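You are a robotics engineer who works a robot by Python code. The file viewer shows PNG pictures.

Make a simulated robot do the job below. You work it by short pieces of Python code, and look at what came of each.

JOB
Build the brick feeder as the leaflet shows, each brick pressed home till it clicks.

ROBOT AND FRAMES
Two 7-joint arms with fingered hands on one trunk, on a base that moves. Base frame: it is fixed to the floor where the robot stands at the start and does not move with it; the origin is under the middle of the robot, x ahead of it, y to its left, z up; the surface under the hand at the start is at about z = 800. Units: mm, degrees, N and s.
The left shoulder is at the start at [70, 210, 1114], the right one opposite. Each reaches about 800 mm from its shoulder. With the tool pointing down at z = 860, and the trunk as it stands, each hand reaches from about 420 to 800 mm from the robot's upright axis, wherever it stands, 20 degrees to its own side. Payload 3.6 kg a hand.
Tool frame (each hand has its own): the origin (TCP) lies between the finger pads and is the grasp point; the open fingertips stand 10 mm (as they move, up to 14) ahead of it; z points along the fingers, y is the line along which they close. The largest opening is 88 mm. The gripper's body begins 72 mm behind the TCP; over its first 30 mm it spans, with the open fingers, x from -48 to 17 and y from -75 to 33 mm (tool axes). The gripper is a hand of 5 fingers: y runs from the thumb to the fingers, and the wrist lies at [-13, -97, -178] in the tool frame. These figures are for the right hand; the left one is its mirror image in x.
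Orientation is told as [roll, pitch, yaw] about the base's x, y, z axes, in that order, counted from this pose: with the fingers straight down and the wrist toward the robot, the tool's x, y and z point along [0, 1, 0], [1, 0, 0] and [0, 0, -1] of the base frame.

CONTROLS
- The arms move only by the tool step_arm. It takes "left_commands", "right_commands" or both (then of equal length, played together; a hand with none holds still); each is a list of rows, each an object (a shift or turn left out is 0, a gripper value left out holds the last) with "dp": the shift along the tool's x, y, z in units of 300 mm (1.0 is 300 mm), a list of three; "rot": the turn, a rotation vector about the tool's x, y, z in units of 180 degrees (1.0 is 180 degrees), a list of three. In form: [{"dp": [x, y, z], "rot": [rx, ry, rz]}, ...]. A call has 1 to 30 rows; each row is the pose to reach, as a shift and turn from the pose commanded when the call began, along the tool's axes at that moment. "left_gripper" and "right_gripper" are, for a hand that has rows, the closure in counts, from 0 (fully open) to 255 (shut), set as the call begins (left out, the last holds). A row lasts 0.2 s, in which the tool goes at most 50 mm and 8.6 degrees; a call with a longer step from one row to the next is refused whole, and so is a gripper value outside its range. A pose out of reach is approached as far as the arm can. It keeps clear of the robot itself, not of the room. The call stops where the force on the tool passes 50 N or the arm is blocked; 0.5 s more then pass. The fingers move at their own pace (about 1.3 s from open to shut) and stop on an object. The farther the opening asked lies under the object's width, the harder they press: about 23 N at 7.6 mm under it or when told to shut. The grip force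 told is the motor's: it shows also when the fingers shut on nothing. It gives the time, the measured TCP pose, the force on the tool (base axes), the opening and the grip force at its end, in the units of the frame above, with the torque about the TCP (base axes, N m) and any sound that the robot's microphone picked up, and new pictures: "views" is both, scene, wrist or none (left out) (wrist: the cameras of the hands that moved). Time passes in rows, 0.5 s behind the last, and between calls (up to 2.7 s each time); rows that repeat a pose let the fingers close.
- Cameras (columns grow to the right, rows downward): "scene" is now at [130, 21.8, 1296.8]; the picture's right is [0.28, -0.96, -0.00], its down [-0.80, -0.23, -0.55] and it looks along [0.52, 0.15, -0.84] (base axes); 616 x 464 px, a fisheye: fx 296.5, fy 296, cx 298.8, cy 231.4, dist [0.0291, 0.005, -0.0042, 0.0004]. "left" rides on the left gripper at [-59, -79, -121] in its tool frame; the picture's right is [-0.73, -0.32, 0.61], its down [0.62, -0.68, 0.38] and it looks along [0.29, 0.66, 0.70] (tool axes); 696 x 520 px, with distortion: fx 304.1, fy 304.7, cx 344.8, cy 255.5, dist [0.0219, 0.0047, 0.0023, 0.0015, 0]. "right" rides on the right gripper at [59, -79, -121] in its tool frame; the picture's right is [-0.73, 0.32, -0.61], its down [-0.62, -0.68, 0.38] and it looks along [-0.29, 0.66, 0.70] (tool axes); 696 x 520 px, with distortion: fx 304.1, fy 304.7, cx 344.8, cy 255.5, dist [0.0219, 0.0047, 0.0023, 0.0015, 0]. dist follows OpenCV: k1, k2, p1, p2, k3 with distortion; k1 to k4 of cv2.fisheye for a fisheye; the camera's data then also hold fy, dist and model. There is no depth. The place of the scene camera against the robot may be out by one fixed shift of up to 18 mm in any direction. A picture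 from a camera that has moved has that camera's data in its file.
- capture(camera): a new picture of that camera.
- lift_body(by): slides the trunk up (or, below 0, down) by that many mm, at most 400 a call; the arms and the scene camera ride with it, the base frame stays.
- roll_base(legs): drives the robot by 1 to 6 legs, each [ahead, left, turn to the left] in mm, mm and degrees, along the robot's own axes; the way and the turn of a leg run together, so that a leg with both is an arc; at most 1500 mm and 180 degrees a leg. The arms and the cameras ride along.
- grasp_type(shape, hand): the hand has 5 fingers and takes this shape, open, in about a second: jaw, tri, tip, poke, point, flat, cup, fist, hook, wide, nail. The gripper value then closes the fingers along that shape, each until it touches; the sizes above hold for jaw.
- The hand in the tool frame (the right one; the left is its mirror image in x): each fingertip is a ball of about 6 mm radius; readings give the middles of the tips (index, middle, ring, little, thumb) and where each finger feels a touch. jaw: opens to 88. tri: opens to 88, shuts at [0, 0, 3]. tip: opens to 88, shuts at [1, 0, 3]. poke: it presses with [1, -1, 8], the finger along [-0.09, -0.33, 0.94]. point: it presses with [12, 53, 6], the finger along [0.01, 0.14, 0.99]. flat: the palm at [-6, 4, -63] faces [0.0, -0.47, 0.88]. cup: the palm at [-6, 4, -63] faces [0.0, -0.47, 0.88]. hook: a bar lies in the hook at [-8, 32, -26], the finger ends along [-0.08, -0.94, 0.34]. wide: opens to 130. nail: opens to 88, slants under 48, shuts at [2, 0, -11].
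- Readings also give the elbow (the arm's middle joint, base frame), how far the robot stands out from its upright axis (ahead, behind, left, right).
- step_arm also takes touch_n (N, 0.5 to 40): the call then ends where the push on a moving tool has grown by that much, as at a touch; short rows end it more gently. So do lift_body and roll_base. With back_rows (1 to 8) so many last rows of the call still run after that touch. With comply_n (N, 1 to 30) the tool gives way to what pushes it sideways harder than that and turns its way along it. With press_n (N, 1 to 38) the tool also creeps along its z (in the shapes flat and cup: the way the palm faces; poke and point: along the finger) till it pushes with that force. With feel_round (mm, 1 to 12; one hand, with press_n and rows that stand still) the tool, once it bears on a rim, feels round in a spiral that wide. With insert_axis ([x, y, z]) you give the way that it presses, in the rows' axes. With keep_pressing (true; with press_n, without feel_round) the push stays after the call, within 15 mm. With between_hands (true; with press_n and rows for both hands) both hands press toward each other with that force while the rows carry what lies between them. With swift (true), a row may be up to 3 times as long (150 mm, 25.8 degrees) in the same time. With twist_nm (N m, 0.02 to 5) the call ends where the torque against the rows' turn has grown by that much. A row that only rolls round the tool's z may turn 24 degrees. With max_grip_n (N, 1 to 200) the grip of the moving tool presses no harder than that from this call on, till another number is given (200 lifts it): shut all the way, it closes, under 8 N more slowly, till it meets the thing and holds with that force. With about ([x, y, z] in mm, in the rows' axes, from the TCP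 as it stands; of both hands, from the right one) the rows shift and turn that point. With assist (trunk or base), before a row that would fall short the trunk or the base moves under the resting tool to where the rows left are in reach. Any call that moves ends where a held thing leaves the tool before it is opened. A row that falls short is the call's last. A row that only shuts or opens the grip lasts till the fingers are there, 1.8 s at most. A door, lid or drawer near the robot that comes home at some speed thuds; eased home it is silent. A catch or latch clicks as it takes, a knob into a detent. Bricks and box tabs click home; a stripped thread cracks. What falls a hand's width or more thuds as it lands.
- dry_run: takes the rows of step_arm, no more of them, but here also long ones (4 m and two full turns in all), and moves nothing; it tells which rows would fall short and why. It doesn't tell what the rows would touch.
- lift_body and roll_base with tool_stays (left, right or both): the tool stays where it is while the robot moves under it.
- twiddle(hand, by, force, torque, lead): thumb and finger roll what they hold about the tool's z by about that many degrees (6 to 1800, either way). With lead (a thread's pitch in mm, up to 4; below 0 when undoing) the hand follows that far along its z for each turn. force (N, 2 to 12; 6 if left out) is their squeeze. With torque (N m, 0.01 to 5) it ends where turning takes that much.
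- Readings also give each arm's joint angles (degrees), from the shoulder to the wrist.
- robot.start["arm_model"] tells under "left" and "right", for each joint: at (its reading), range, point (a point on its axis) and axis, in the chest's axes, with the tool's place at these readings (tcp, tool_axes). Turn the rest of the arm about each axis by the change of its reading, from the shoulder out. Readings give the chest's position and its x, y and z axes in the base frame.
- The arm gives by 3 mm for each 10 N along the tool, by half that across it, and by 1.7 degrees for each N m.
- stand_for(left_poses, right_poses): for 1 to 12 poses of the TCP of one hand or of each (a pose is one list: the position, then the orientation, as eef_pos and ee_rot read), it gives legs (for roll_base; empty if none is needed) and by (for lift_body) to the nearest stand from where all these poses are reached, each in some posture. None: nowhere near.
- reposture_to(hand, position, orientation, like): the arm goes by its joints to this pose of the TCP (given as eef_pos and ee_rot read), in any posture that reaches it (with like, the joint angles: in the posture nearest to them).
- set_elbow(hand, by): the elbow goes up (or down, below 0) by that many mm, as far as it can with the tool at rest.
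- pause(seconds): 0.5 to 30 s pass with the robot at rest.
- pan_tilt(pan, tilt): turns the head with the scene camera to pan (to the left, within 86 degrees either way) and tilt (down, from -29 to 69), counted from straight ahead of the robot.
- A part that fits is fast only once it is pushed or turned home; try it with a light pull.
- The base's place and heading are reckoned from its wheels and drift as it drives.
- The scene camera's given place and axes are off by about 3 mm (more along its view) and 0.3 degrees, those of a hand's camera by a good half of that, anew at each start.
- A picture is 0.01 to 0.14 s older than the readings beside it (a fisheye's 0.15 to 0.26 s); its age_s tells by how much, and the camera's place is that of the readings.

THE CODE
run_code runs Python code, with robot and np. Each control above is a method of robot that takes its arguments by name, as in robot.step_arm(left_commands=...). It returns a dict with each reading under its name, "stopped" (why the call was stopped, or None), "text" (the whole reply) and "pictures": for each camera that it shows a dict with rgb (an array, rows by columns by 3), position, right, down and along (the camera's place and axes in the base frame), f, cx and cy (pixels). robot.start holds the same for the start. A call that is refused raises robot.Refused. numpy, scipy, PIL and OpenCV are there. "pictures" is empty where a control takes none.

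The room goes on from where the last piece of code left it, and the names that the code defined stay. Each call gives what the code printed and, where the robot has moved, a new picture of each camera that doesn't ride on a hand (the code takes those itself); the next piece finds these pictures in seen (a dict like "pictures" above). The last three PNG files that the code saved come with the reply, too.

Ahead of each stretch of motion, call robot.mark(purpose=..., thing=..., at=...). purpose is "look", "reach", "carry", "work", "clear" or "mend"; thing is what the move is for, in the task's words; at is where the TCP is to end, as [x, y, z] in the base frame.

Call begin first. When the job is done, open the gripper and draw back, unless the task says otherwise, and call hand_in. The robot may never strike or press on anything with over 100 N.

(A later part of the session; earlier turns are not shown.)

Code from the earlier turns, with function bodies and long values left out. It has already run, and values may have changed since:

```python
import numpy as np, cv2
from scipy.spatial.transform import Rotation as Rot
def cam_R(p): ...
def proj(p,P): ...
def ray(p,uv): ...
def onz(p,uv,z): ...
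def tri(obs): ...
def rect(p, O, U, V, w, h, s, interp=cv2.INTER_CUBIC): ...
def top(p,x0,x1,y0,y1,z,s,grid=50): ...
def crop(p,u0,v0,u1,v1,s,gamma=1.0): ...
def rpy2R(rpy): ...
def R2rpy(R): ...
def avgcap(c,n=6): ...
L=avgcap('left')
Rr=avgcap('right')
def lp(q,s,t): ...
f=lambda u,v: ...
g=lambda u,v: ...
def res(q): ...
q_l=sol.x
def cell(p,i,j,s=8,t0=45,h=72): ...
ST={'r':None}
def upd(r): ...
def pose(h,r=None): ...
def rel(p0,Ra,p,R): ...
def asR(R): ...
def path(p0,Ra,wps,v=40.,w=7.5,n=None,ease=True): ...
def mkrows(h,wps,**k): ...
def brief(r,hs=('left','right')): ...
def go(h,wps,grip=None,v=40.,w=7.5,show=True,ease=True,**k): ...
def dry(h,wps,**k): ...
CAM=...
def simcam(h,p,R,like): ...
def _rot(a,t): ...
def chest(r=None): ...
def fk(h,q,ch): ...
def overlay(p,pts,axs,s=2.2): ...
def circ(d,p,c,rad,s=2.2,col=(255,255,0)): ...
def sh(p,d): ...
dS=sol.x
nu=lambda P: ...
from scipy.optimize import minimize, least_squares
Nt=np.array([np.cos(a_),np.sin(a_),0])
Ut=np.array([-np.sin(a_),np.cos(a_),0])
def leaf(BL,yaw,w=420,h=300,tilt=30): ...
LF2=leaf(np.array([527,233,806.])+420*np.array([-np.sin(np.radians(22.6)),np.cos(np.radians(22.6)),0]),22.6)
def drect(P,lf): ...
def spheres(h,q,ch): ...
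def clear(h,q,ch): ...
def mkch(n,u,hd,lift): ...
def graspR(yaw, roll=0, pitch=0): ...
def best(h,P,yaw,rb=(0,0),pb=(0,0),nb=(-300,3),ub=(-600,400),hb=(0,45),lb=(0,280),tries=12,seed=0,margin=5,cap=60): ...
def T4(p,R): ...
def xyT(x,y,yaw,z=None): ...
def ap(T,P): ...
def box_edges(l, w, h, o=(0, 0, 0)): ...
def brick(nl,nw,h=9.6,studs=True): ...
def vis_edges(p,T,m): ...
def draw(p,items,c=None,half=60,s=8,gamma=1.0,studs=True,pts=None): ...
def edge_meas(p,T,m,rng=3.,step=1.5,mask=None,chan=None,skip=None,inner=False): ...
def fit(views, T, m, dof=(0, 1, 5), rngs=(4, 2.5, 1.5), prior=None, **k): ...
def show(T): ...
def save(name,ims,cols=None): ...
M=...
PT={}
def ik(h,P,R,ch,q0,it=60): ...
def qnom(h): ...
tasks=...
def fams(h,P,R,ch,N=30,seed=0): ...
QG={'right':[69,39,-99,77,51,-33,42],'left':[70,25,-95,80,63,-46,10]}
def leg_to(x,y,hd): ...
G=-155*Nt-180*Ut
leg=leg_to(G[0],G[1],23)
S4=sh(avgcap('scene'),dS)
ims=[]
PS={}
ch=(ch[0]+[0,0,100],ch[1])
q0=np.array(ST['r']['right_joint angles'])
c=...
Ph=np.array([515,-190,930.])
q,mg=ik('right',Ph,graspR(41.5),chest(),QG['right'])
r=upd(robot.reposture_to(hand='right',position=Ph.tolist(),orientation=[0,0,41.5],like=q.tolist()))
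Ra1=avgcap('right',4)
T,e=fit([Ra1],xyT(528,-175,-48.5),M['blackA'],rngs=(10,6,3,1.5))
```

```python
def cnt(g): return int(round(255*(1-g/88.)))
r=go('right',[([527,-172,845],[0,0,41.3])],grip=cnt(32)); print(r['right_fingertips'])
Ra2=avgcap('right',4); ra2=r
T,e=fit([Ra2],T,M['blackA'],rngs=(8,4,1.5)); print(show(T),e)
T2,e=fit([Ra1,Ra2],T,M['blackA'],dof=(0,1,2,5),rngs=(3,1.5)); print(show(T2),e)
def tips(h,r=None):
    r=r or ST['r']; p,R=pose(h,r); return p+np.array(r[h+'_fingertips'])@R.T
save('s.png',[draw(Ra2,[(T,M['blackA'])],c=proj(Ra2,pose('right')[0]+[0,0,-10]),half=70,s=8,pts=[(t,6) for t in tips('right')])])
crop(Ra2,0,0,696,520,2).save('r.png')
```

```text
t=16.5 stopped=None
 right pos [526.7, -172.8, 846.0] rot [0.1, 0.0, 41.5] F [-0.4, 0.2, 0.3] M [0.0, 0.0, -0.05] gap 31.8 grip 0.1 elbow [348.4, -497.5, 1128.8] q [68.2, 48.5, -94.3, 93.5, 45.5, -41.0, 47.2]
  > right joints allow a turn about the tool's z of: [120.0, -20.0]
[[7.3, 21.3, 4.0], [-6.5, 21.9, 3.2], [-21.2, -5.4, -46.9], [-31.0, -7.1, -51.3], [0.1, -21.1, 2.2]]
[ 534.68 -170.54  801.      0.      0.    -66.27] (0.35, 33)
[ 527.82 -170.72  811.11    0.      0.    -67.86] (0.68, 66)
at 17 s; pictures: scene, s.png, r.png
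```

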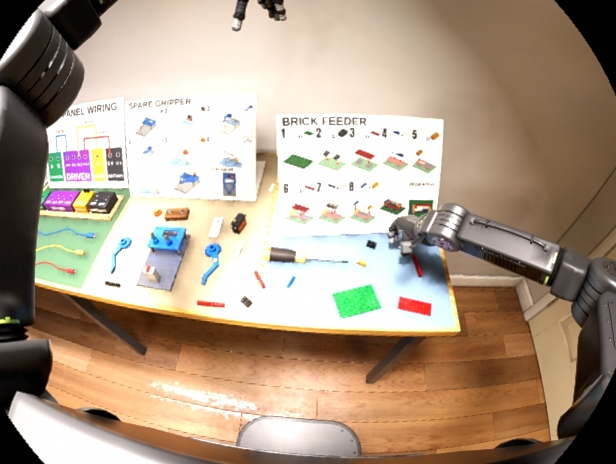

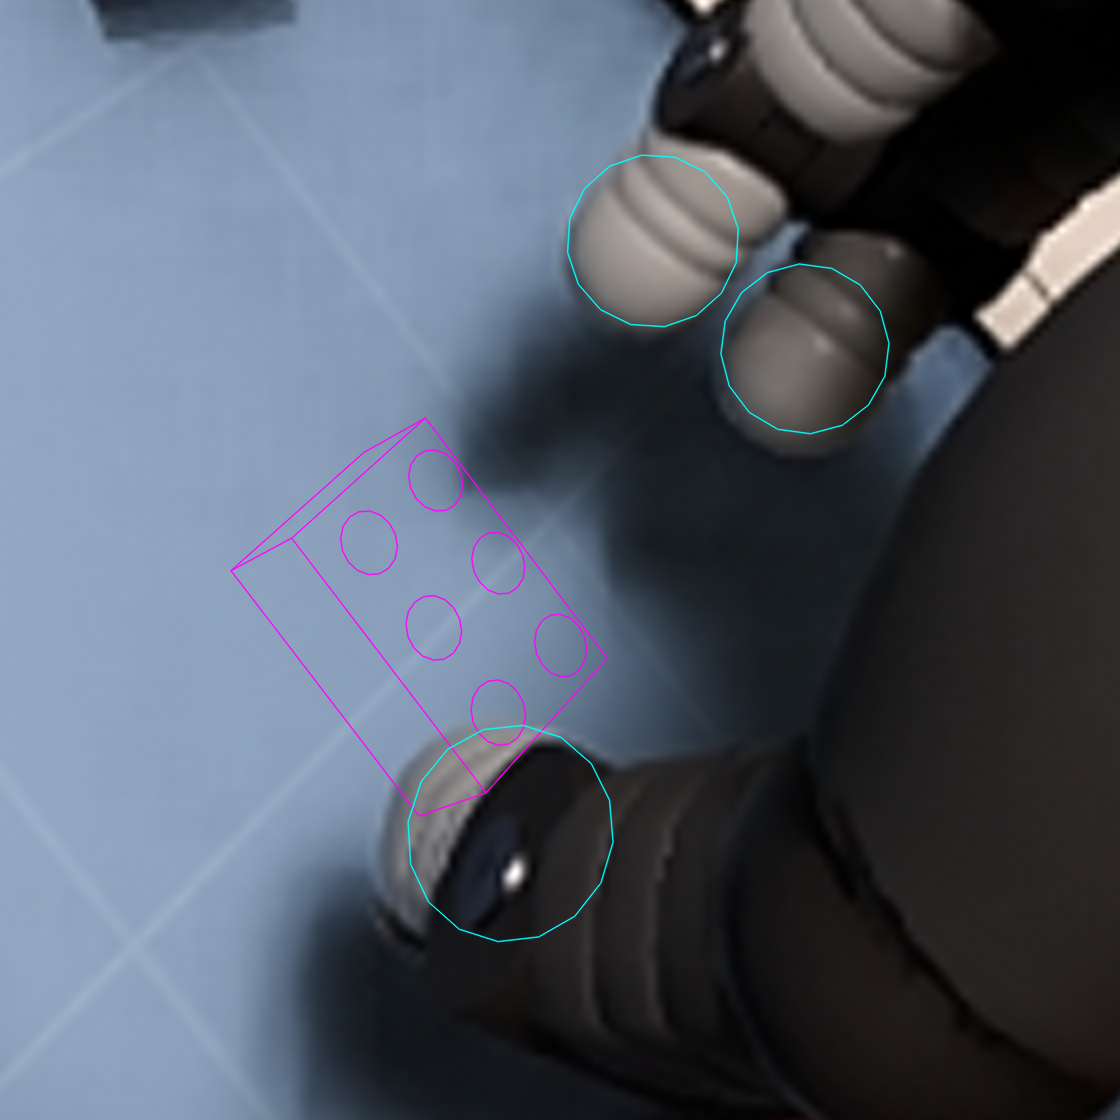

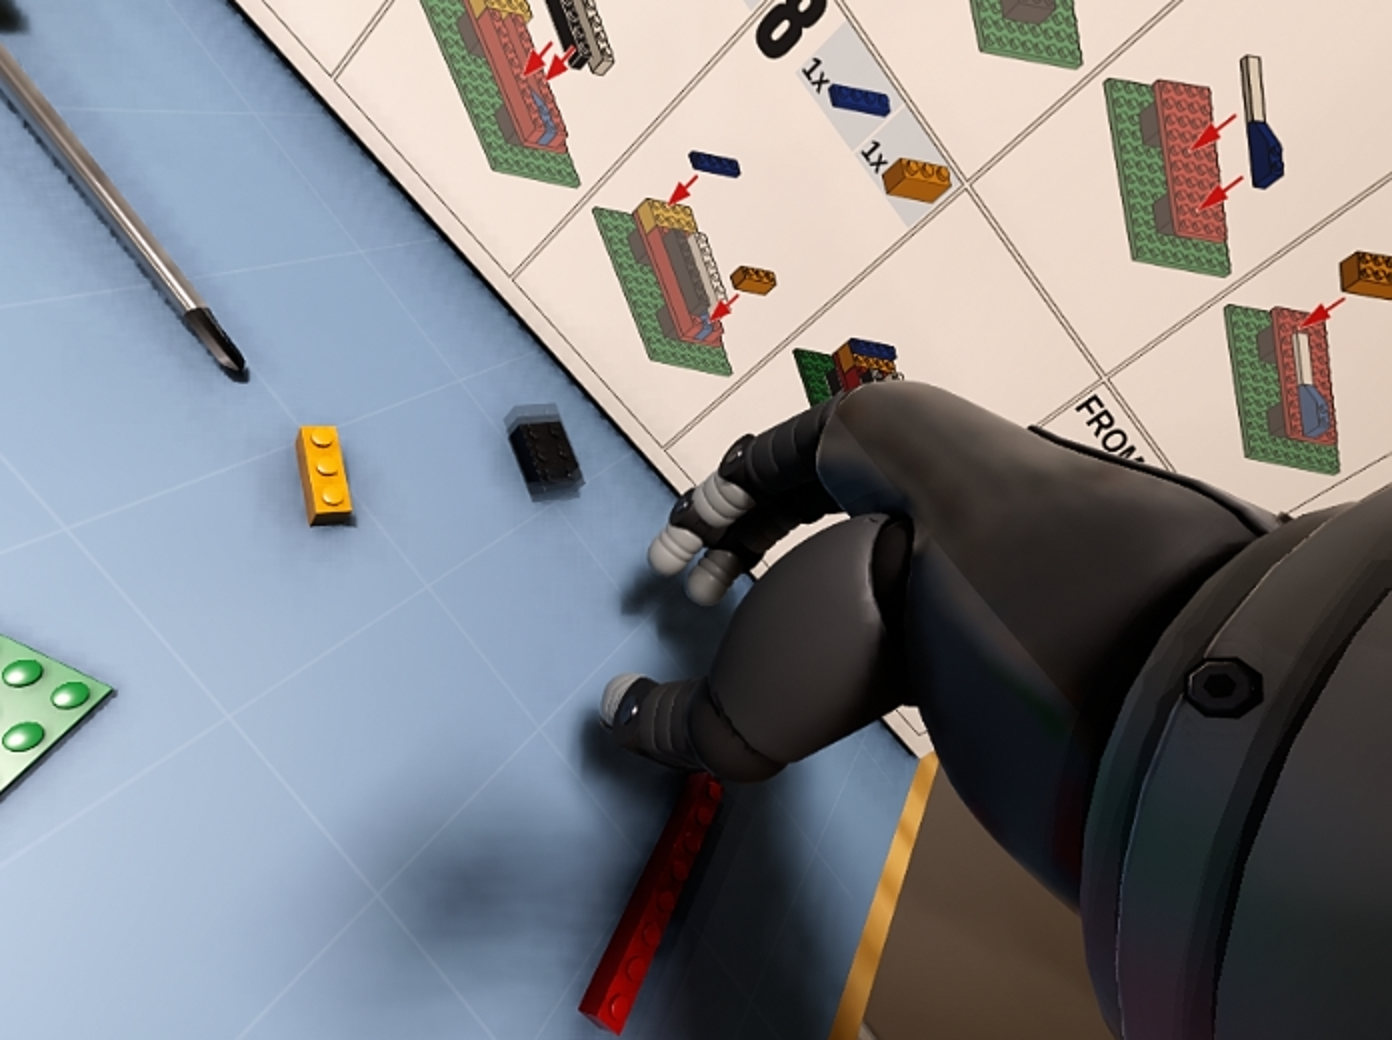

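```python
ps=[robot.capture(camera='right') for i in range(3)]
print([p['text'] for p in ps],[p['taken'] for p in ps])
Ra3=avgcap('right',4)
c=onz(Ra3,[(272,220)],808)[0]; print(c)
save('s.png',[draw(p['pictures']['right'],[],c=(272,222),half=50,s=4) for p in ps]+[draw(Ra3,[],c=(272,222),half=50,s=4)],2)
S5=sh(avgcap('scene'),dS)
crop(S5,60,150,480,350,3.2,gamma=1.6).save('l.png')
```

```text
['taken', 'taken', 'taken'] ['', '', '']
[ 532.07 -100.68  808.  ]
at 17 s; pictures: s.png, l.png
```

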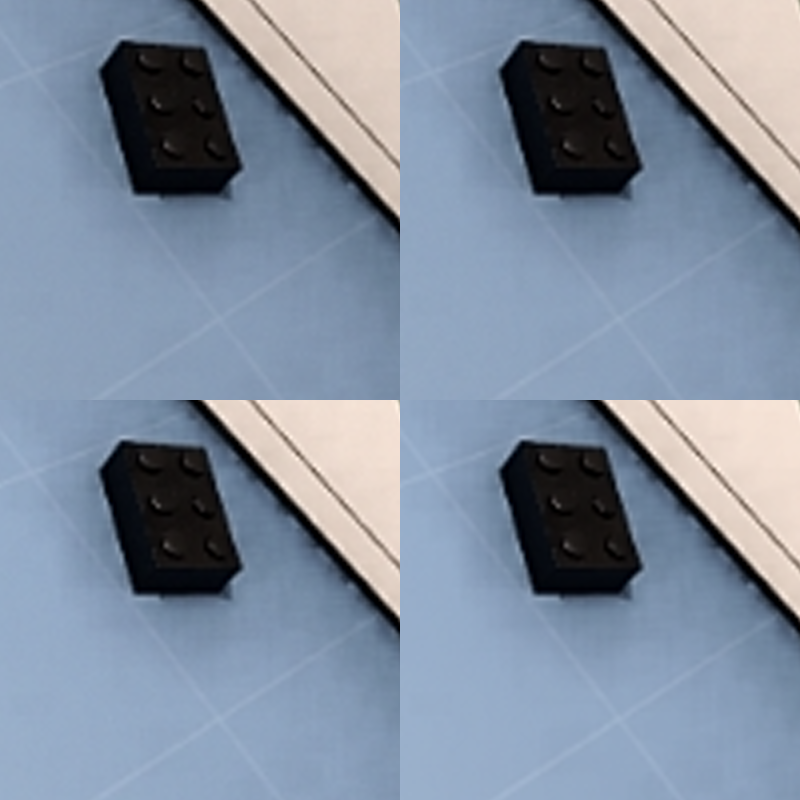

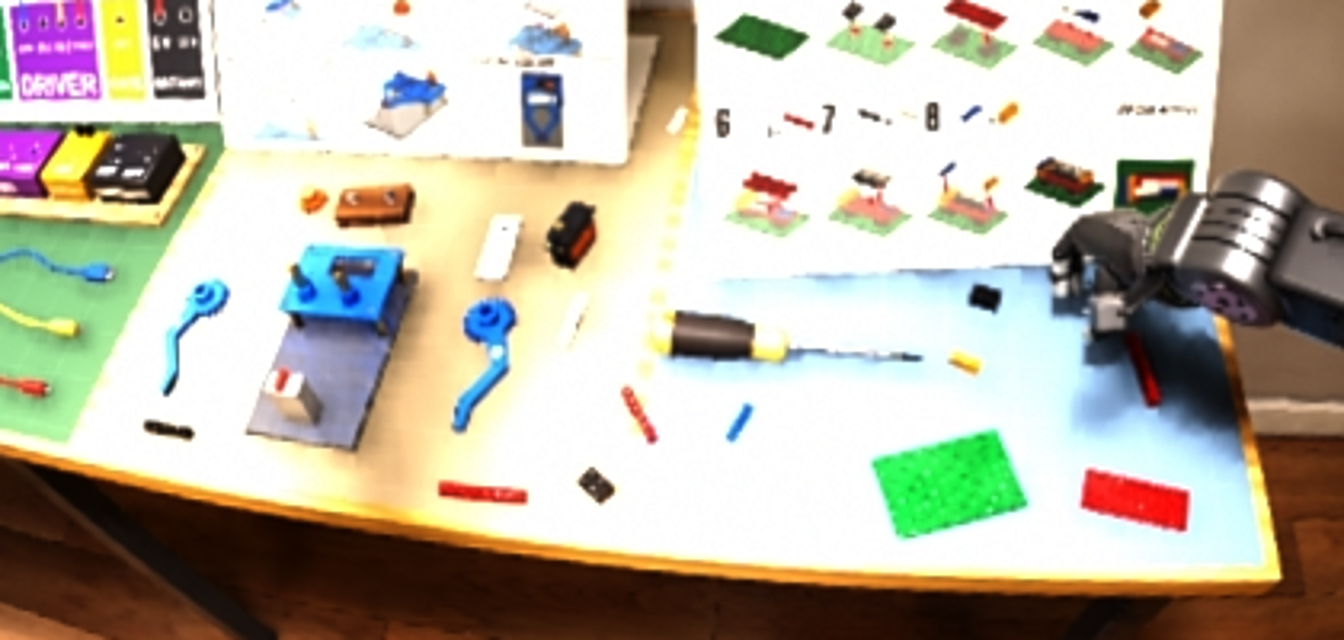

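```python
c=onz(Ra3,[(265,201.5)],806)[0]
TA,e=fit([Ra3],xyT(c[0],c[1],-82),M['blackA'],rngs=(6,3,1.5)); print(show(TA),e)
To,e=fit([Ra1,Ra3],xyT(468,-107,88),M['or3'],dof=(0,1,2,5),rngs=(6,3,1.5)); print('or3',show(To),e)
Tr,e=fit([Ra1,Ra3],xyT(527,-236,32),M['redA'],dof=(0,1,2,5),rngs=(6,3,1.5)); print('redA',show(Tr),e)
save('s.png',[draw(Ra3,[(TA,M['blackA'])],half=40,s=6),draw(Ra3,[(To,M['or3'])],half=40,s=6)])
top(Ra3,470,600,-200,-40,803,6,grid=20).save('l.png')
# leaflet plane again in the present frame
f2=lambda u,v:(u/2-.25,v/2-.25)
obs=[(Ra1,f2(161,64),0,0),(Ra1,f2(317,222),1,0),(Ra1,f2(453,367),2,0),(Ra1,f2(573,492),3,0),(Ra1,f2(680,608),4,0),(Ra1,f2(660,151),2,1),(Ra1,f2(783,304),3,1),(Ra1,f2(1062,58),3,2),(Ra1,f2(1176,232),4,2),(Ra1,f2(1277,386),5,2),
 (Ra3,f2(333,76),1,0),(Ra3,f2(512,275),2,0),(Ra3,f2(664,449),3,0),(Ra3,f2(968,186),3,1),(Ra3,f2(1105,378),4,1)]
sol=least_squares(res,q_l); q_l2=sol.x; print(q_l2,np.degrees(q_l2[3:5]),np.abs(sol.fun).max())
BL2=lp(q_l2,-8.7,-7)[0]; print(BL2)
N1=np.array([np.cos(q_l2[3]),np.sin(q_l2[3]),0]); print('gap',(BL2-TA[:3,3])@N1)
```

```text
[531.98 -85.59 801.     0.     0.   -90.95] (0.25, 62)
or3 [ 468.47 -105.54  795.17    0.      0.     88.64] (0.2, 104)
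redA [ 526.84 -235.49  801.58    0.      0.     32.75] (0.29, 198)
[452.66 101.58 810.67   0.55   0.53  81.17 132.46] [31.6  30.48] 1.593614162211452
[445.08 107.13 804.64]
gap 26.96892264392983
at 17 s; pictures: s.png, l.png
```

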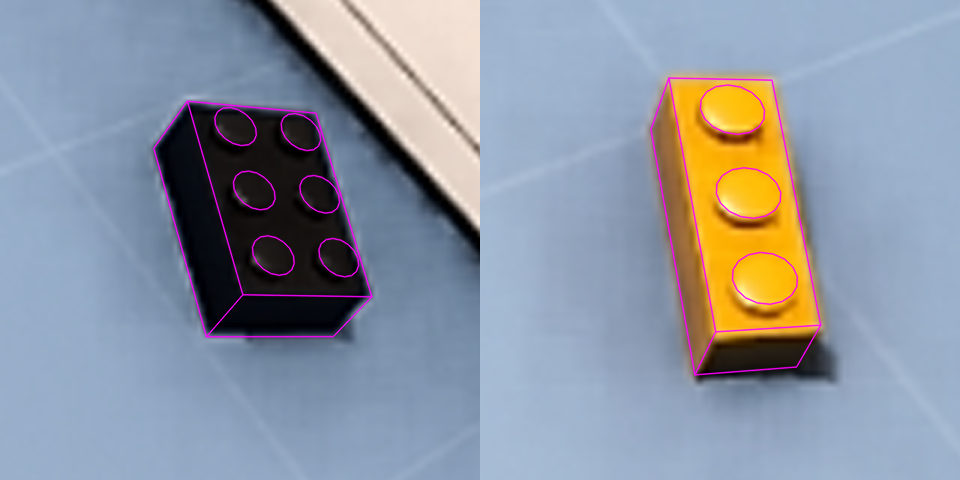

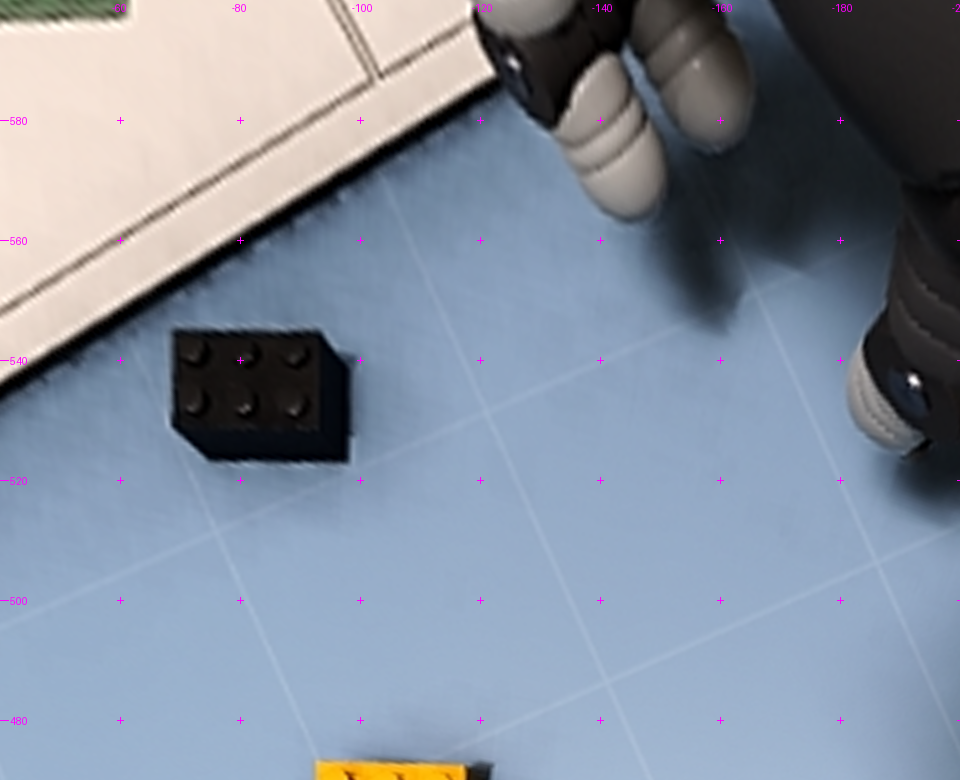

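```python
def totool(p,h,r=None):
    P,R=pose(h,r); c=dict(p); c['position']=R.T@(p['position']-P)
    for k in('right','down','along'): c[k]=R.T@p[k]
    return c
ct=totool(Ra3,'right',ra2); print(ct['position'],ct['right'],ct['along'])
def onx(c,uv,x):
    v=ray(c,uv); return c['position']+v*((x-c['position'][0])/v[:,0])[:,None]
print('DIP,PIP,MCPish',onx(ct,[f2(683,511),f2(738,455),f2(850,420)],13))
print('thumb IP',onx(ct,[f2(627,716)],7))
print('outline',onx(ct,[f2(655,538),f2(675,503),f2(700,480),f2(735,440),f2(835,395)],7))
crop(Ra3,280,180,460,400,6,gamma=.6).save('s.png')
crop(S5,370,190,470,270,10,gamma=.8).save('l.png')
```

```text
[  59.09  -81.03 -121.5 ] [-0.72  0.32 -0.61] [-0.29  0.66  0.69]
DIP,PIP,MCPish [[ 13.    26.69  -6.51]
 [ 13.    38.31 -24.14]
 [ 13.    19.98 -64.62]]
thumb IP [[  7.   -31.93 -12.65]]
outline [[  7.    34.72  19.67]
 [  7.    49.86  17.81]
 [  7.    54.38   6.96]
 [  7.    66.25  -4.97]
 [  7.    50.64 -49.18]]
at 17 s; pictures: s.png, l.png
```

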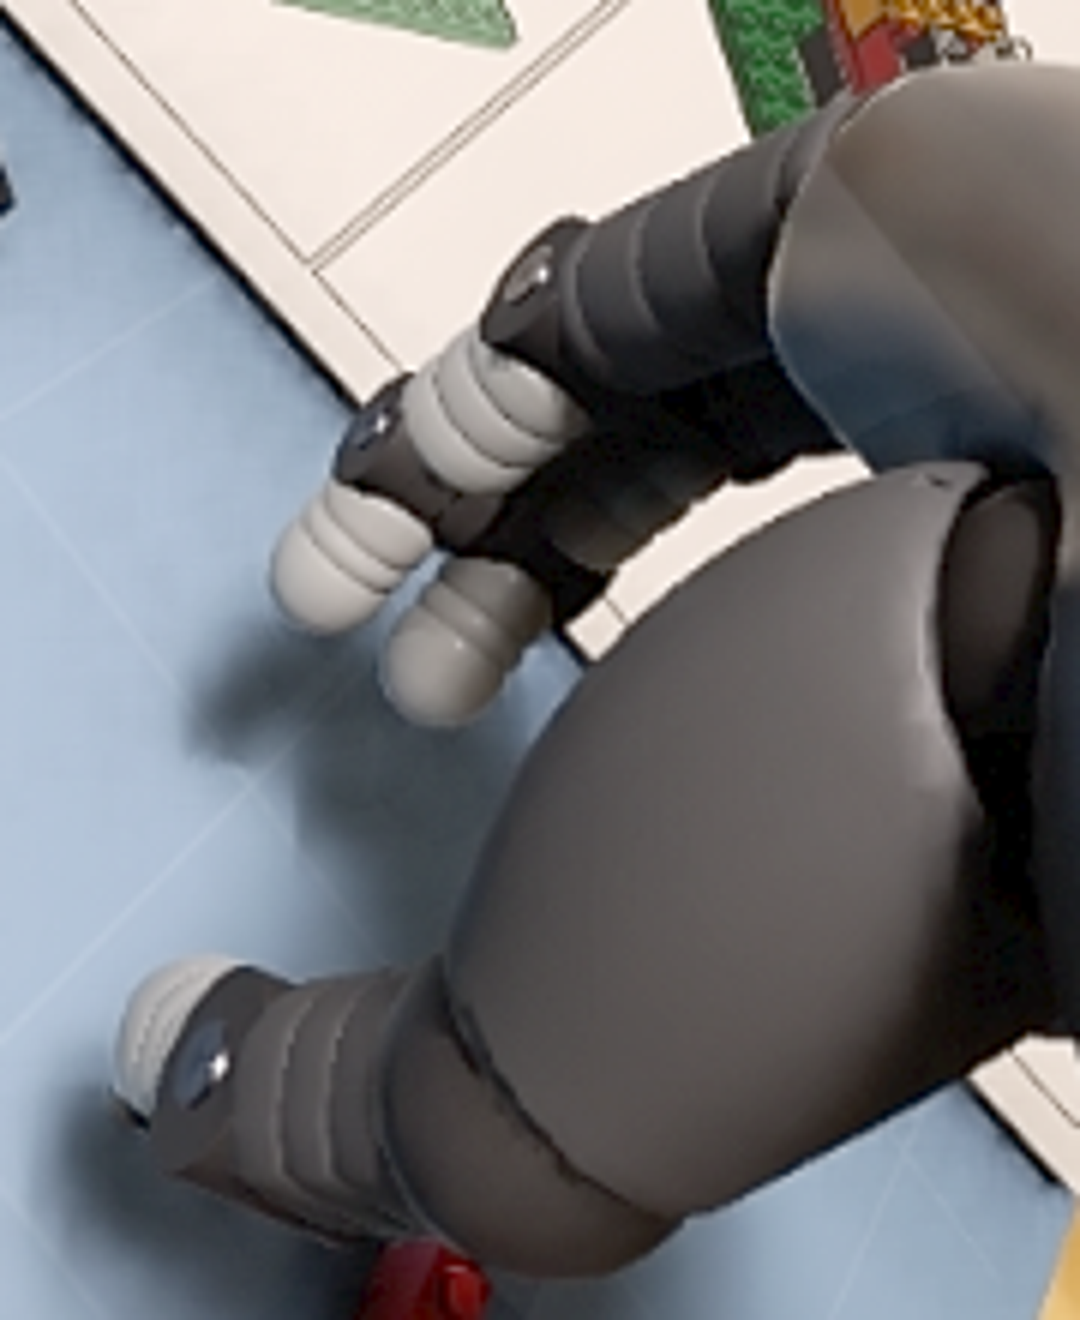

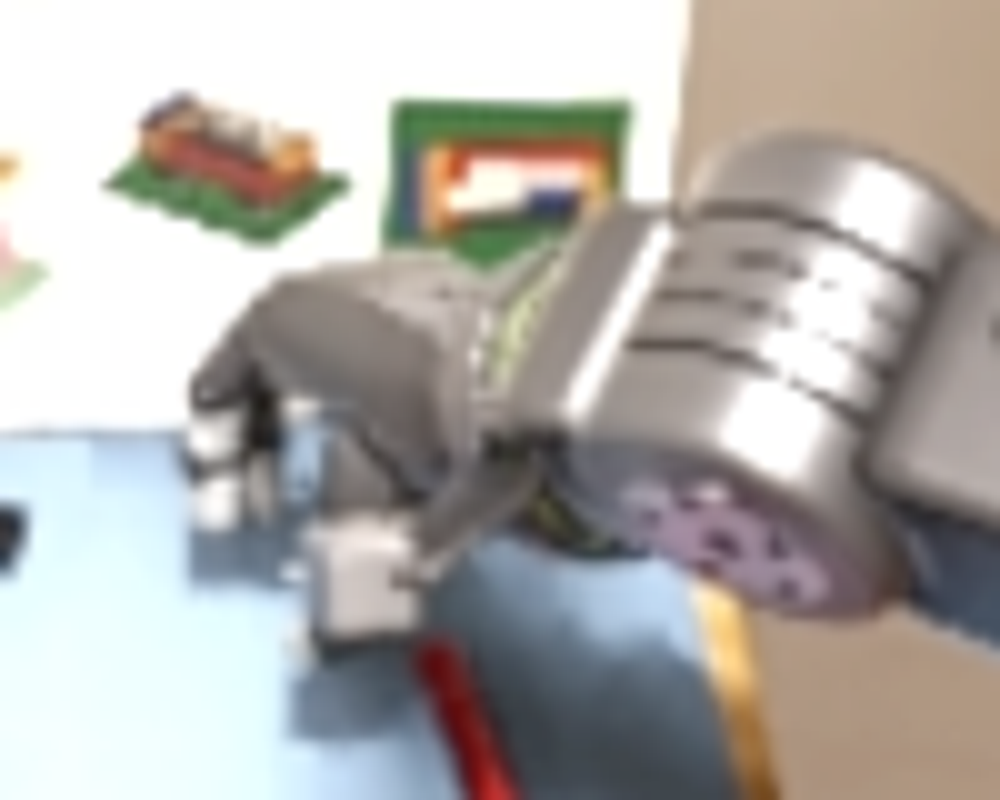

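```python
LF1=leaf(BL2,31.6); LF2=(LF2[0]+[-1,7,-2],)+LF2[1:]
wps=[([526,-125,842],[0,0,15]),([528.5,-87.5,830],[0,0,-1])]
rr=dry('right',wps)
robot.mark(purpose='reach',thing='black 2x3 brick',at=[529,-87.5,811])
r=go('right',wps,grip=cnt(26)); print(r['right_fingertips'])
Ra4=avgcap('right',3); ra4=r
T,e=fit([Ra4],TA,M['blackA'],rngs=(4,2,1.5),skip=lambda q:q[0]>0 and q[1]<0); print(show(T),e)
save('s.png',[draw(Ra4,[(T,M['blackA'])],c=proj(Ra4,pose('right')[0]+[0,0,-10]),half=70,s=8,pts=[(t,6) for t in tips('right')])])
```

```text
every row is in reach
right fingertips at the last pose, as now bent (base frame): [[551.0, -81.0, 827.0], [551.0, -95.0, 827.0], [523.0, -108.0, 876.0], [521.0, -118.0, 882.0], [506.0, -87.0, 828.0]]
t=18.9 stopped=None
 right pos [529.1, -87.1, 829.3] rot [0.0, -0.4, -1.4] F [-1.0, -0.1, -1.1] M [0.0, 0.02, -0.03] gap 26.2 grip 0.1 elbow [353.4, -372.5, 1081.4] q [63.6, 23.7, -87.3, 78.0, 29.1, -74.7, 91.1]
  > right joints allow a turn about the tool's z of: [60.0, -60.0]
[[6.6, 19.5, 2.5], [-7.1, 18.5, 2.8], [-21.0, -5.6, -46.7], [-31.0, -7.1, -51.3], [-0.2, -19.1, 1.8]]
[530.94 -85.76 801.     0.     0.   -91.  ] (0.25, 40)
at 19 s; pictures: scene, s.png
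```

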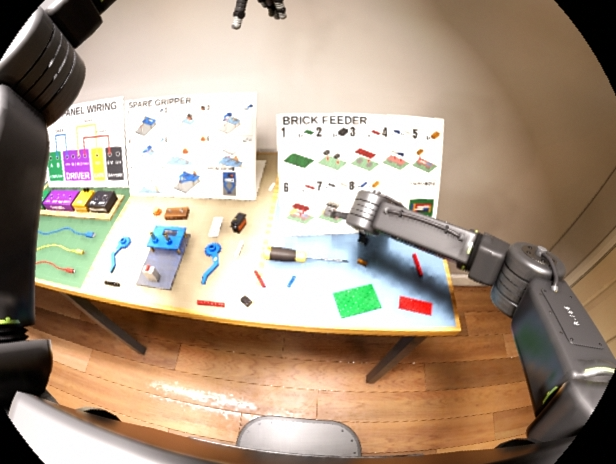

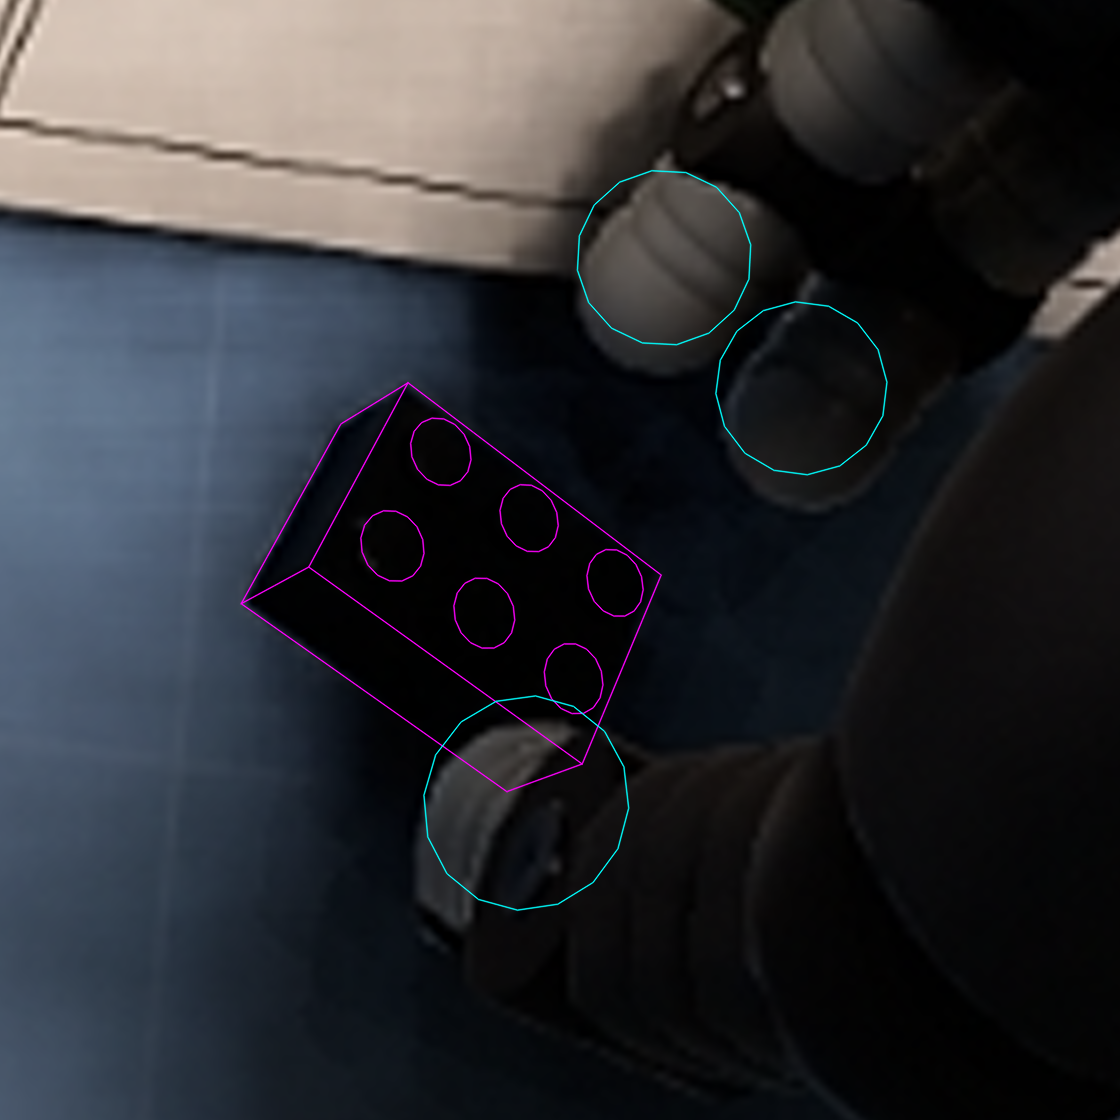

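```python
for p,rr_ in [(Rr,robot.start),(Ra3,ra2),(Ra4,ra4)]:
    ct=totool(p,'right',rr_); print(ct['position'],np.round(ct['right']*100,1),np.round(ct['along']*100,1))
for p,rr_ in [(L,robot.start)]:
    ct=totool(p,'left',rr_); print(ct['position'],np.round(ct['right']*100,1),np.round(ct['along']*100,1))
print(ra4['text'])
print([robot.capture(camera='right')['pictures']['right']['position'] for i in range(3)])
```

```text
[  57.09  -80.6  -121.7 ] [-72.8  32.3 -60.5] [-28.9  65.6  69.7]
[  59.09  -81.03 -121.5 ] [-72.5  32.2 -60.9] [-29.   65.9  69.4]
[  56.43  -80.65 -122.07] [-72.8  32.3 -60.5] [-28.9  65.6  69.7]
[ -60.19  -79.41 -121.27] [-72.6 -32.3  60.7] [29.  65.7 69.6]
time: 18.9
left_eef_pos: [484.1, 149.0, 1301.9]
left_ee_rot: [-0.2, -0.2, -11.2]
left_wrist_force: [0.2, 0.2, 0.0]
left_moment: [0.01, -0.01, -0.07]
left_finger_gap: 87.6
left_grasp_force: 0.2
left_shape: jaw
left_fingertips: [[-6.0, 48.9, 2.3], [8.7, 49.2, 3.3], [22.2, 50.4, 0.2], [36.2, 47.8, -16.8], [-0.6, -49.1, 0.5]]
left_joint angles: [118.7, 16.8, -93.5, 39.8, 110.6, -77.2, -9.0]
left_elbow: [121.3, 154.7, 1357.9]
right_eef_pos: [529.1, -87.1, 829.3]
right_ee_rot: [0.0, -0.4, -1.4]
right_wrist_force: [-1.0, -0.1, -1.1]
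right_moment: [0.0, 0.02, -0.03]
right_finger_gap: 26.2
right_grasp_force: 0.1
right_shape: tri
right_fingertips: [[6.6, 19.5, 2.5], [-7.1, 18.5, 2.8], [-21.0, -5.6, -46.7], [-31.0, -7.1, -51.3], [-0.2, -19.1, 1.8]]
right_joint angles: [63.6, 23.7, -87.3, 78.0, 29.1, -74.7, 91.1]
right_elbow: [353.4, -372.5, 1081.4]
right joints allow a turn about the tool's z of: [60.0, -60.0]
trunk travel left (down, up): [-749.0, 191.0]
robot x, y, heading: [-76.7, -228.5, 23.8]
stands out: [732.0, 267.0, 334.0, 374.0]
chest position: [-71.4, -223.1, 1211.6]
chest axes: [[0.9151, 0.4033, -0.0036], [-0.4033, 0.9151, 0.0001], [0.0033, 0.0014, 1.0]]
head pan, tilt: [5.0, 50.1]
[array([449. , -28.7, 950.8]), array([449. , -28.7, 950.8]), array([449. , -28.7, 950.8])]
at 19 s; pictures: none, as the robot has not moved
```

```python
src7 = r'''
GIV={h:totool(p,h,robot.start) for h,p in (('left',L),('right',Rr))}
def orth(A):
    u,s,vt=np.linalg.svd(A); return u@vt
GIVT={h:T4(GIV[h]['position'],orth(cam_R(GIV[h]).T)) for h in GIV}
CALT={h:T4(CAM[h][0],GIVT[h][:3,:3]) for h in GIV}
def toolT(p,h): return T4(p['position'],orth(cam_R(p).T))@np.linalg.inv(GIVT[h])
def recal(p):
    c=dict(p); T=p['tool']@CALT[p['hand']]; c['position']=T[:3,3].copy(); c['right'],c['down'],c['along']=T[:3,:3].T.copy(); return c
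def fixcam(p,h):
    c=dict(p); c['tool']=toolT(p,h); c['hand']=h; return recal(c)
def cap(h,n=3): return fixcam(avgcap(h,n),h)
def now(h):
    T=toolT(robot.capture(camera=h)['pictures'][h],h); return T
def down(h,dz,touch,step=2.,dxy=(0,0),**k):
    p0,Ra=pose(h); n=int(np.ceil(dz/step))
    rows=[rel(p0,Ra,p0+np.array([dxy[0]*min(1,(i+1)/3),dxy[1]*min(1,(i+1)/3),-dz*(i+1)/n]),Ra) for i in range(n)]
    r=upd(robot.step_arm(**{h+'_commands':rows},touch_n=touch,**k)); brief(r,(h,)); return r
'''
open('h7.py','w').write(src7); exec(src7)
c4=fixcam(Ra4,'right'); print(show(c4['tool']))
T,e=fit([c4],TA,M['blackA'],rngs=(4,2,1.5),skip=lambda q:q[0]>0 and q[1]<0); print(show(T),e)
tp=ap(c4['tool'],np.array(ra4['right_fingertips']))
a=draw(c4,[(T,M['blackA'])],c=proj(c4,pose('right')[0]+[0,0,-10]),half=60,s=5,pts=[(t,6) for t in tp],gamma=.6)
p0=pose('right')[0]
r=down('right',25,3,step=2.5,dxy=(T[0,3]-1.8-p0[0],T[1,3]-1.5-p0[1])); print(r['right_fingertips'])
c5=cap('right'); print(show(c5['tool']))
b=draw(c5,[(T,M['blackA'])],c=proj(c5,pose('right')[0]),half=60,s=5,pts=[(t,6) for t in tips('right')],gamma=.6)
save('s.png',[a,b])
```

```text
[528.96 -87.74 829.61 179.64   0.    88.61]
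[532.09 -83.67 801.     0.     0.   -90.62] (0.26, 40)
t=21.6 stopped=stopped in row 10 (right hand): the force on the tool changed by as much as was asked; the commanded pose now lies on the row's line, as far along as the tool got
 right pos [529.9, -85.0, 810.4] rot [-0.1, -0.3, -1.3] F [0.5, -0.1, 0.2] M [0.01, 0.04, 0.01] gap 27.5 grip 0.1 elbow [346.9, -359.9, 1081.2] q [62.3, 21.7, -88.6, 73.7, 28.2, -71.6, 91.7]
  > right joints allow a turn about the tool's z of: [60.0, -60.0]
  > stopped in row 10 (right hand): the force on the tool changed by as much as was asked; the commanded pose now lies on the row's line, as far along as the tool got
[[6.6, 19.5, 2.5], [-7.2, 19.0, 2.9], [-21.0, -5.6, -46.7], [-31.0, -7.1, -51.3], [-0.3, -20.0, 2.1]]
[529.49 -83.04 810.43 179.68  -0.02  88.72]
at 22 s; pictures: scene, s.png
```

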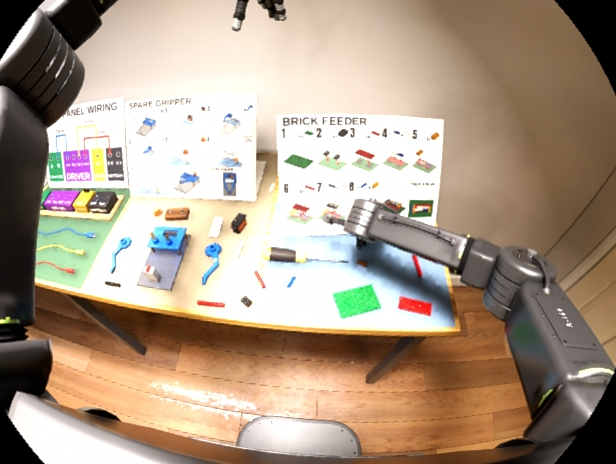

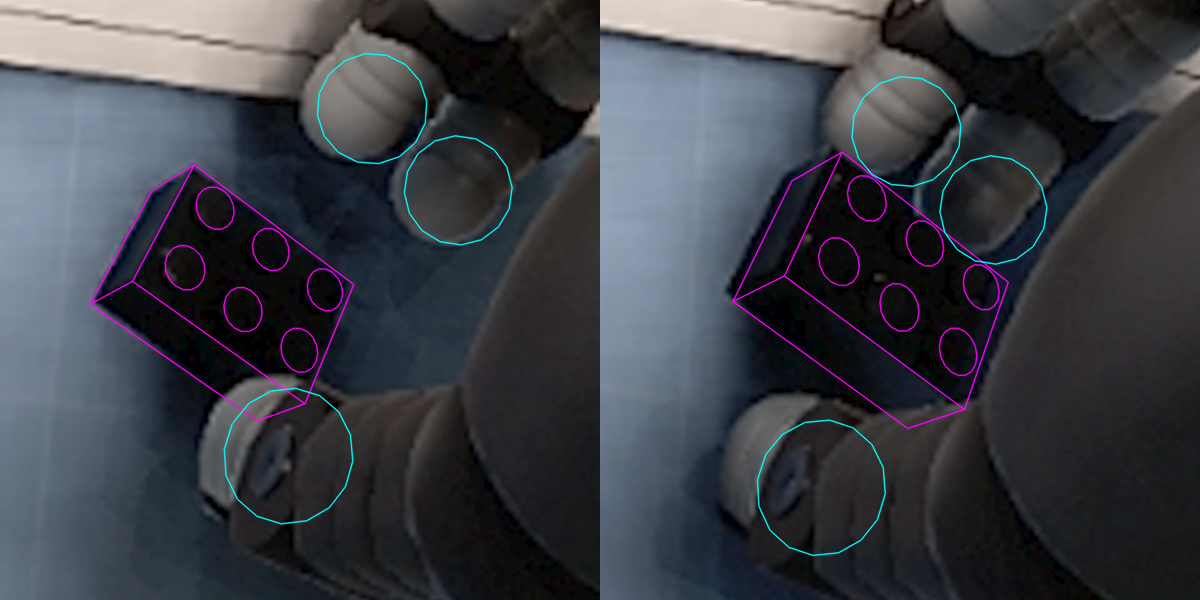

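```python
def shift(h,d=(0,0,0),rotz=0,n=1,grip=None,hold=0,show_=True,**k):
    p0,Ra=pose(h); d=np.array(d,float)
    rows=[rel(p0,Ra,p0+d*(i+1)/n,Rot.from_euler('z',rotz*(i+1)/n,degrees=True).as_matrix()@Ra) for i in range(n)]
    rows+=[rows[-1]]*hold
    a={h+'_commands':rows}
    if grip is not None: a[h+'_gripper']=int(grip)
    r=upd(robot.step_arm(**a,**k))
    if show_: brief(r,(h,))
    return r
r=shift('right',(0.8,0,1.0),grip=255,hold=3); print(r['right_fingertips'])
c6=cap('right'); r6=r; print(show(c6['tool']))
T6,e=fit([c6],T,M['blackA'],rngs=(4,2,1.5),skip=lambda q:q[0]>4); print(show(T6),e)
save('s.png',[draw(c6,[(T6,M['blackA'])],c=proj(c6,pose('right')[0]),half=50,s=6,pts=[(t,6) for t in ap(c6['tool'],r['right_fingertips'])],gamma=.5),draw(c6,[],c=proj(c6,pose('right')[0]),half=50,s=6,gamma=.5)])
```

```text
t=23.6 stopped=None
 right pos [531.0, -84.8, 809.7] rot [-0.1, -0.3, -1.3] F [0.1, -0.3, 0.1] M [-0.01, 0.0, -0.02] gap 9.5 grip 22.9 elbow [348.7, -366.0, 1076.6] q [62.3, 21.8, -88.6, 73.7, 28.2, -71.5, 91.6]
  > left_mean force: [-0.05, -0.23, -0.11]
  > right_mean force: [0.04, 0.19, 0.15]
  > right_touch: [[8.2, 8.3, 2.5], [-10.1, 5.0, 2.7], -, -, [0.3, -9.2, 1.3]]
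  > right joints allow a turn about the tool's z of: [60.0, -60.0]
[[7.0, 10.8, 3.5], [-9.5, 8.6, 3.2], [-21.1, -5.5, -52.2], [-28.9, -7.1, -57.3], [0.1, -13.2, 2.1]]
[530.07 -83.54 810.89 179.64  -0.02  88.72]
[531.81 -83.6  801.     0.     0.   -98.65] (0.27, 20)
at 24 s; pictures: scene, s.png
```

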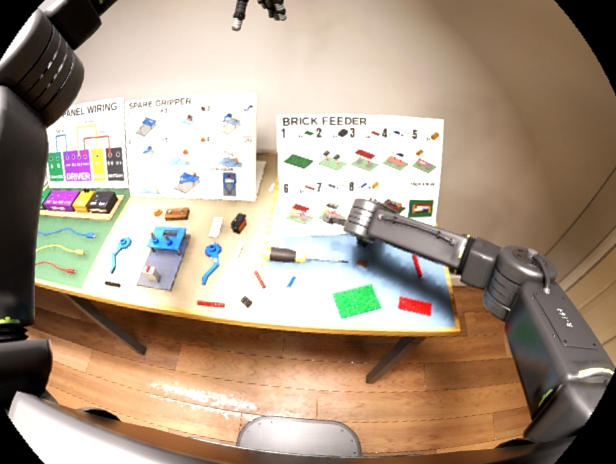

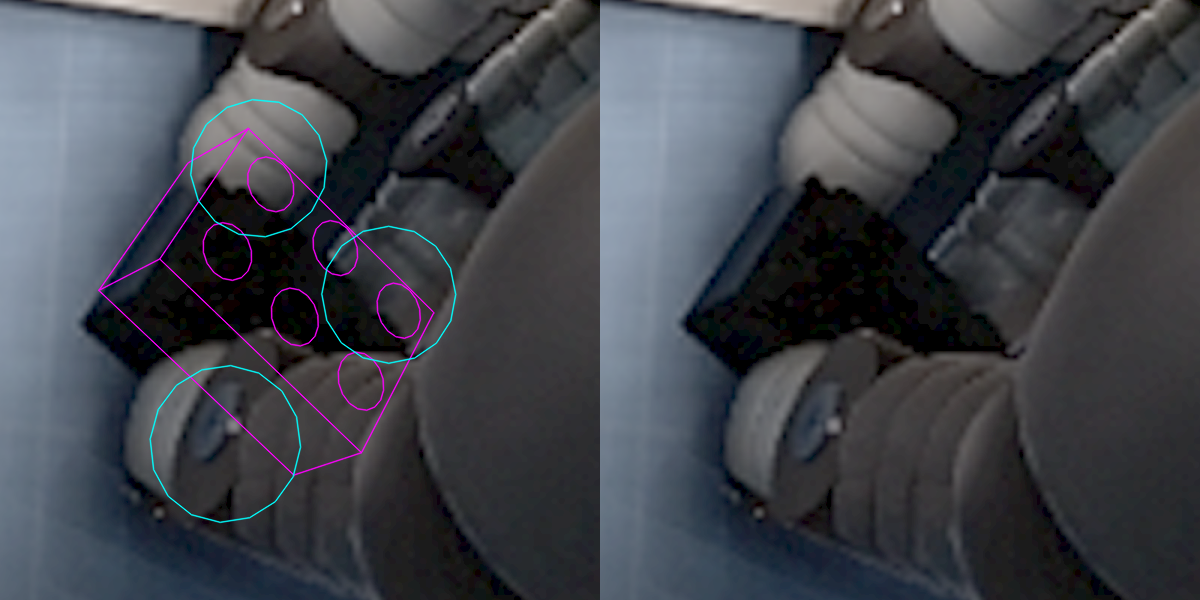

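```python
TB=xyT(372,-134,-47.8)
def slot(i0,i1,j0,j1,z,yaw): return xyT(((i0+i1)/2-5.5)*8,((j0+j1)/2-3.5)*8,yaw,z)
SL={'blackB':slot(2,3,2,4,3.2,90),'blackA':slot(8,9,2,4,3.2,90),'plate':slot(1,10,2,5,12.8,0),'tile':slot(3,6,3,3,16,0),'slope':slot(7,10,3,3,16,0),
    'orange':slot(1,2,2,5,16,90),'redN':slot(3,10,2,2,16,0),'redF':slot(3,10,4,4,16,0),'black6':slot(4,9,2,2,25.6,0),'white':slot(4,9,4,4,25.6,0),'blue':slot(1,1,2,5,25.6,90),'or3':slot(10,10,2,4,25.6,90)}
G=(TB@SL['blackA'])[:3,3]; print(G)
p0=pose('right')[0]
for yaw in(-40.5,139.5):
    wps=[(p0+[-6,-3,25],[0,0,-1.3]),([460,-120,860],[0,0,(yaw-1.3)/2]),([G[0],G[1],840],[0,0,yaw])]
    rr=dry('right',wps); print(len(mkrows('right',wps)))
    q=np.array(ST['r']['right_joint angles'])
    for P,R in path(*pose('right'),wps)[::3]:
        q,mg=ik('right',P,R,chest(),q,it=12); print('   ',q.round(),round(mg))
```

```text
[ 385.16 -154.47  804.2 ]
every row is in reach
right fingertips at the last pose, as now bent (base frame): [[398.0, -157.0, 837.0], [386.0, -169.0, 837.0], [367.0, -167.0, 892.0], [361.0, -174.0, 897.0], [376.0, -147.0, 838.0]]
8
    [ 70.  23. -98.  76.  35. -71.  96.] 10
    [  93.   17. -128.   94.   58.  -75.  134.] 6
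    [  99.    8. -139.  103.   72.  -76.  162.] 5
every row is in reach
right fingertips at the last pose, as now bent (base frame): [[373.0, -153.0, 837.0], [385.0, -142.0, 837.0], [404.0, -143.0, 892.0], [410.0, -137.0, 897.0], [395.0, -164.0, 838.0]]
22
    [ 70.  23. -98.  77.  35. -71.  96.] 10
    [  76.   31. -104.   90.   37.  -60.   87.] 21
    [  79.   38. -108.   96.   40.  -46.   68.] 35
    [  82.   42. -112.   97.   54.  -31.   41.] 35
    [  87.   43. -119.   96.   88.  -23.   -6.] 28
    [  79.   45. -108.   93.  110.  -35.  -48.] 39
    [  75.   43. -103.   89.  117.  -49.  -73.] 32
    [  74.   40. -103.   87.  119.  -57.  -86.] 24
at 24 s; pictures: scene
```

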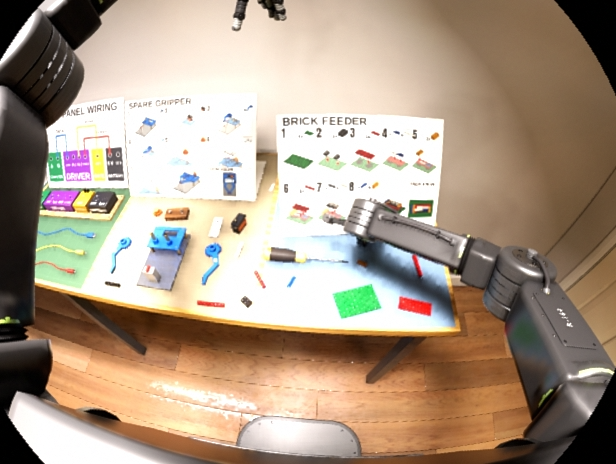

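```python
yaw=-40.5
wps=[(p0+[-6,-3,25],[0,0,-1.3]),([460,-120,855],[0,0,-20]),([G[0],G[1],832],[0,0,yaw])]
robot.mark(purpose='carry',thing='black 2x3 brick',at=[G[0],G[1],814])
r=go('right',wps,w=6); print(r['right_fingertips'])
c7=cap('right',4); r7=r; print(show(c7['tool']))
crop(c7,120,140,480,460,3.6,gamma=.7).save('s.png')
```

```text
t=26.2 stopped=None
 right pos [385.1, -156.3, 832.3] rot [0.0, 0.3, -40.5] F [0.7, 0.6, -1.0] M [-0.04, 0.03, 0.02] gap 8.5 grip 23.5 elbow [366.5, -303.2, 1216.2] q [94.0, 11.4, -135.1, 103.2, 68.9, -81.0, 163.9]
  > right_touch: [[5.6, 5.5, 2.7], [-5.7, 7.5, 3.2], -, -, [-0.9, -8.5, 2.2]]
  > right joints allow a turn about the tool's z of: [20.0, -120.0]
[[6.4, 9.6, 2.3], [-5.0, 10.3, 3.1], [-20.3, -3.6, -55.1], [-31.5, -5.4, -58.9], [-2.0, -11.8, 2.3]]
[ 385.95 -157.9   832.37 -179.75    0.11   49.73]
at 26 s; pictures: scene, s.png
```

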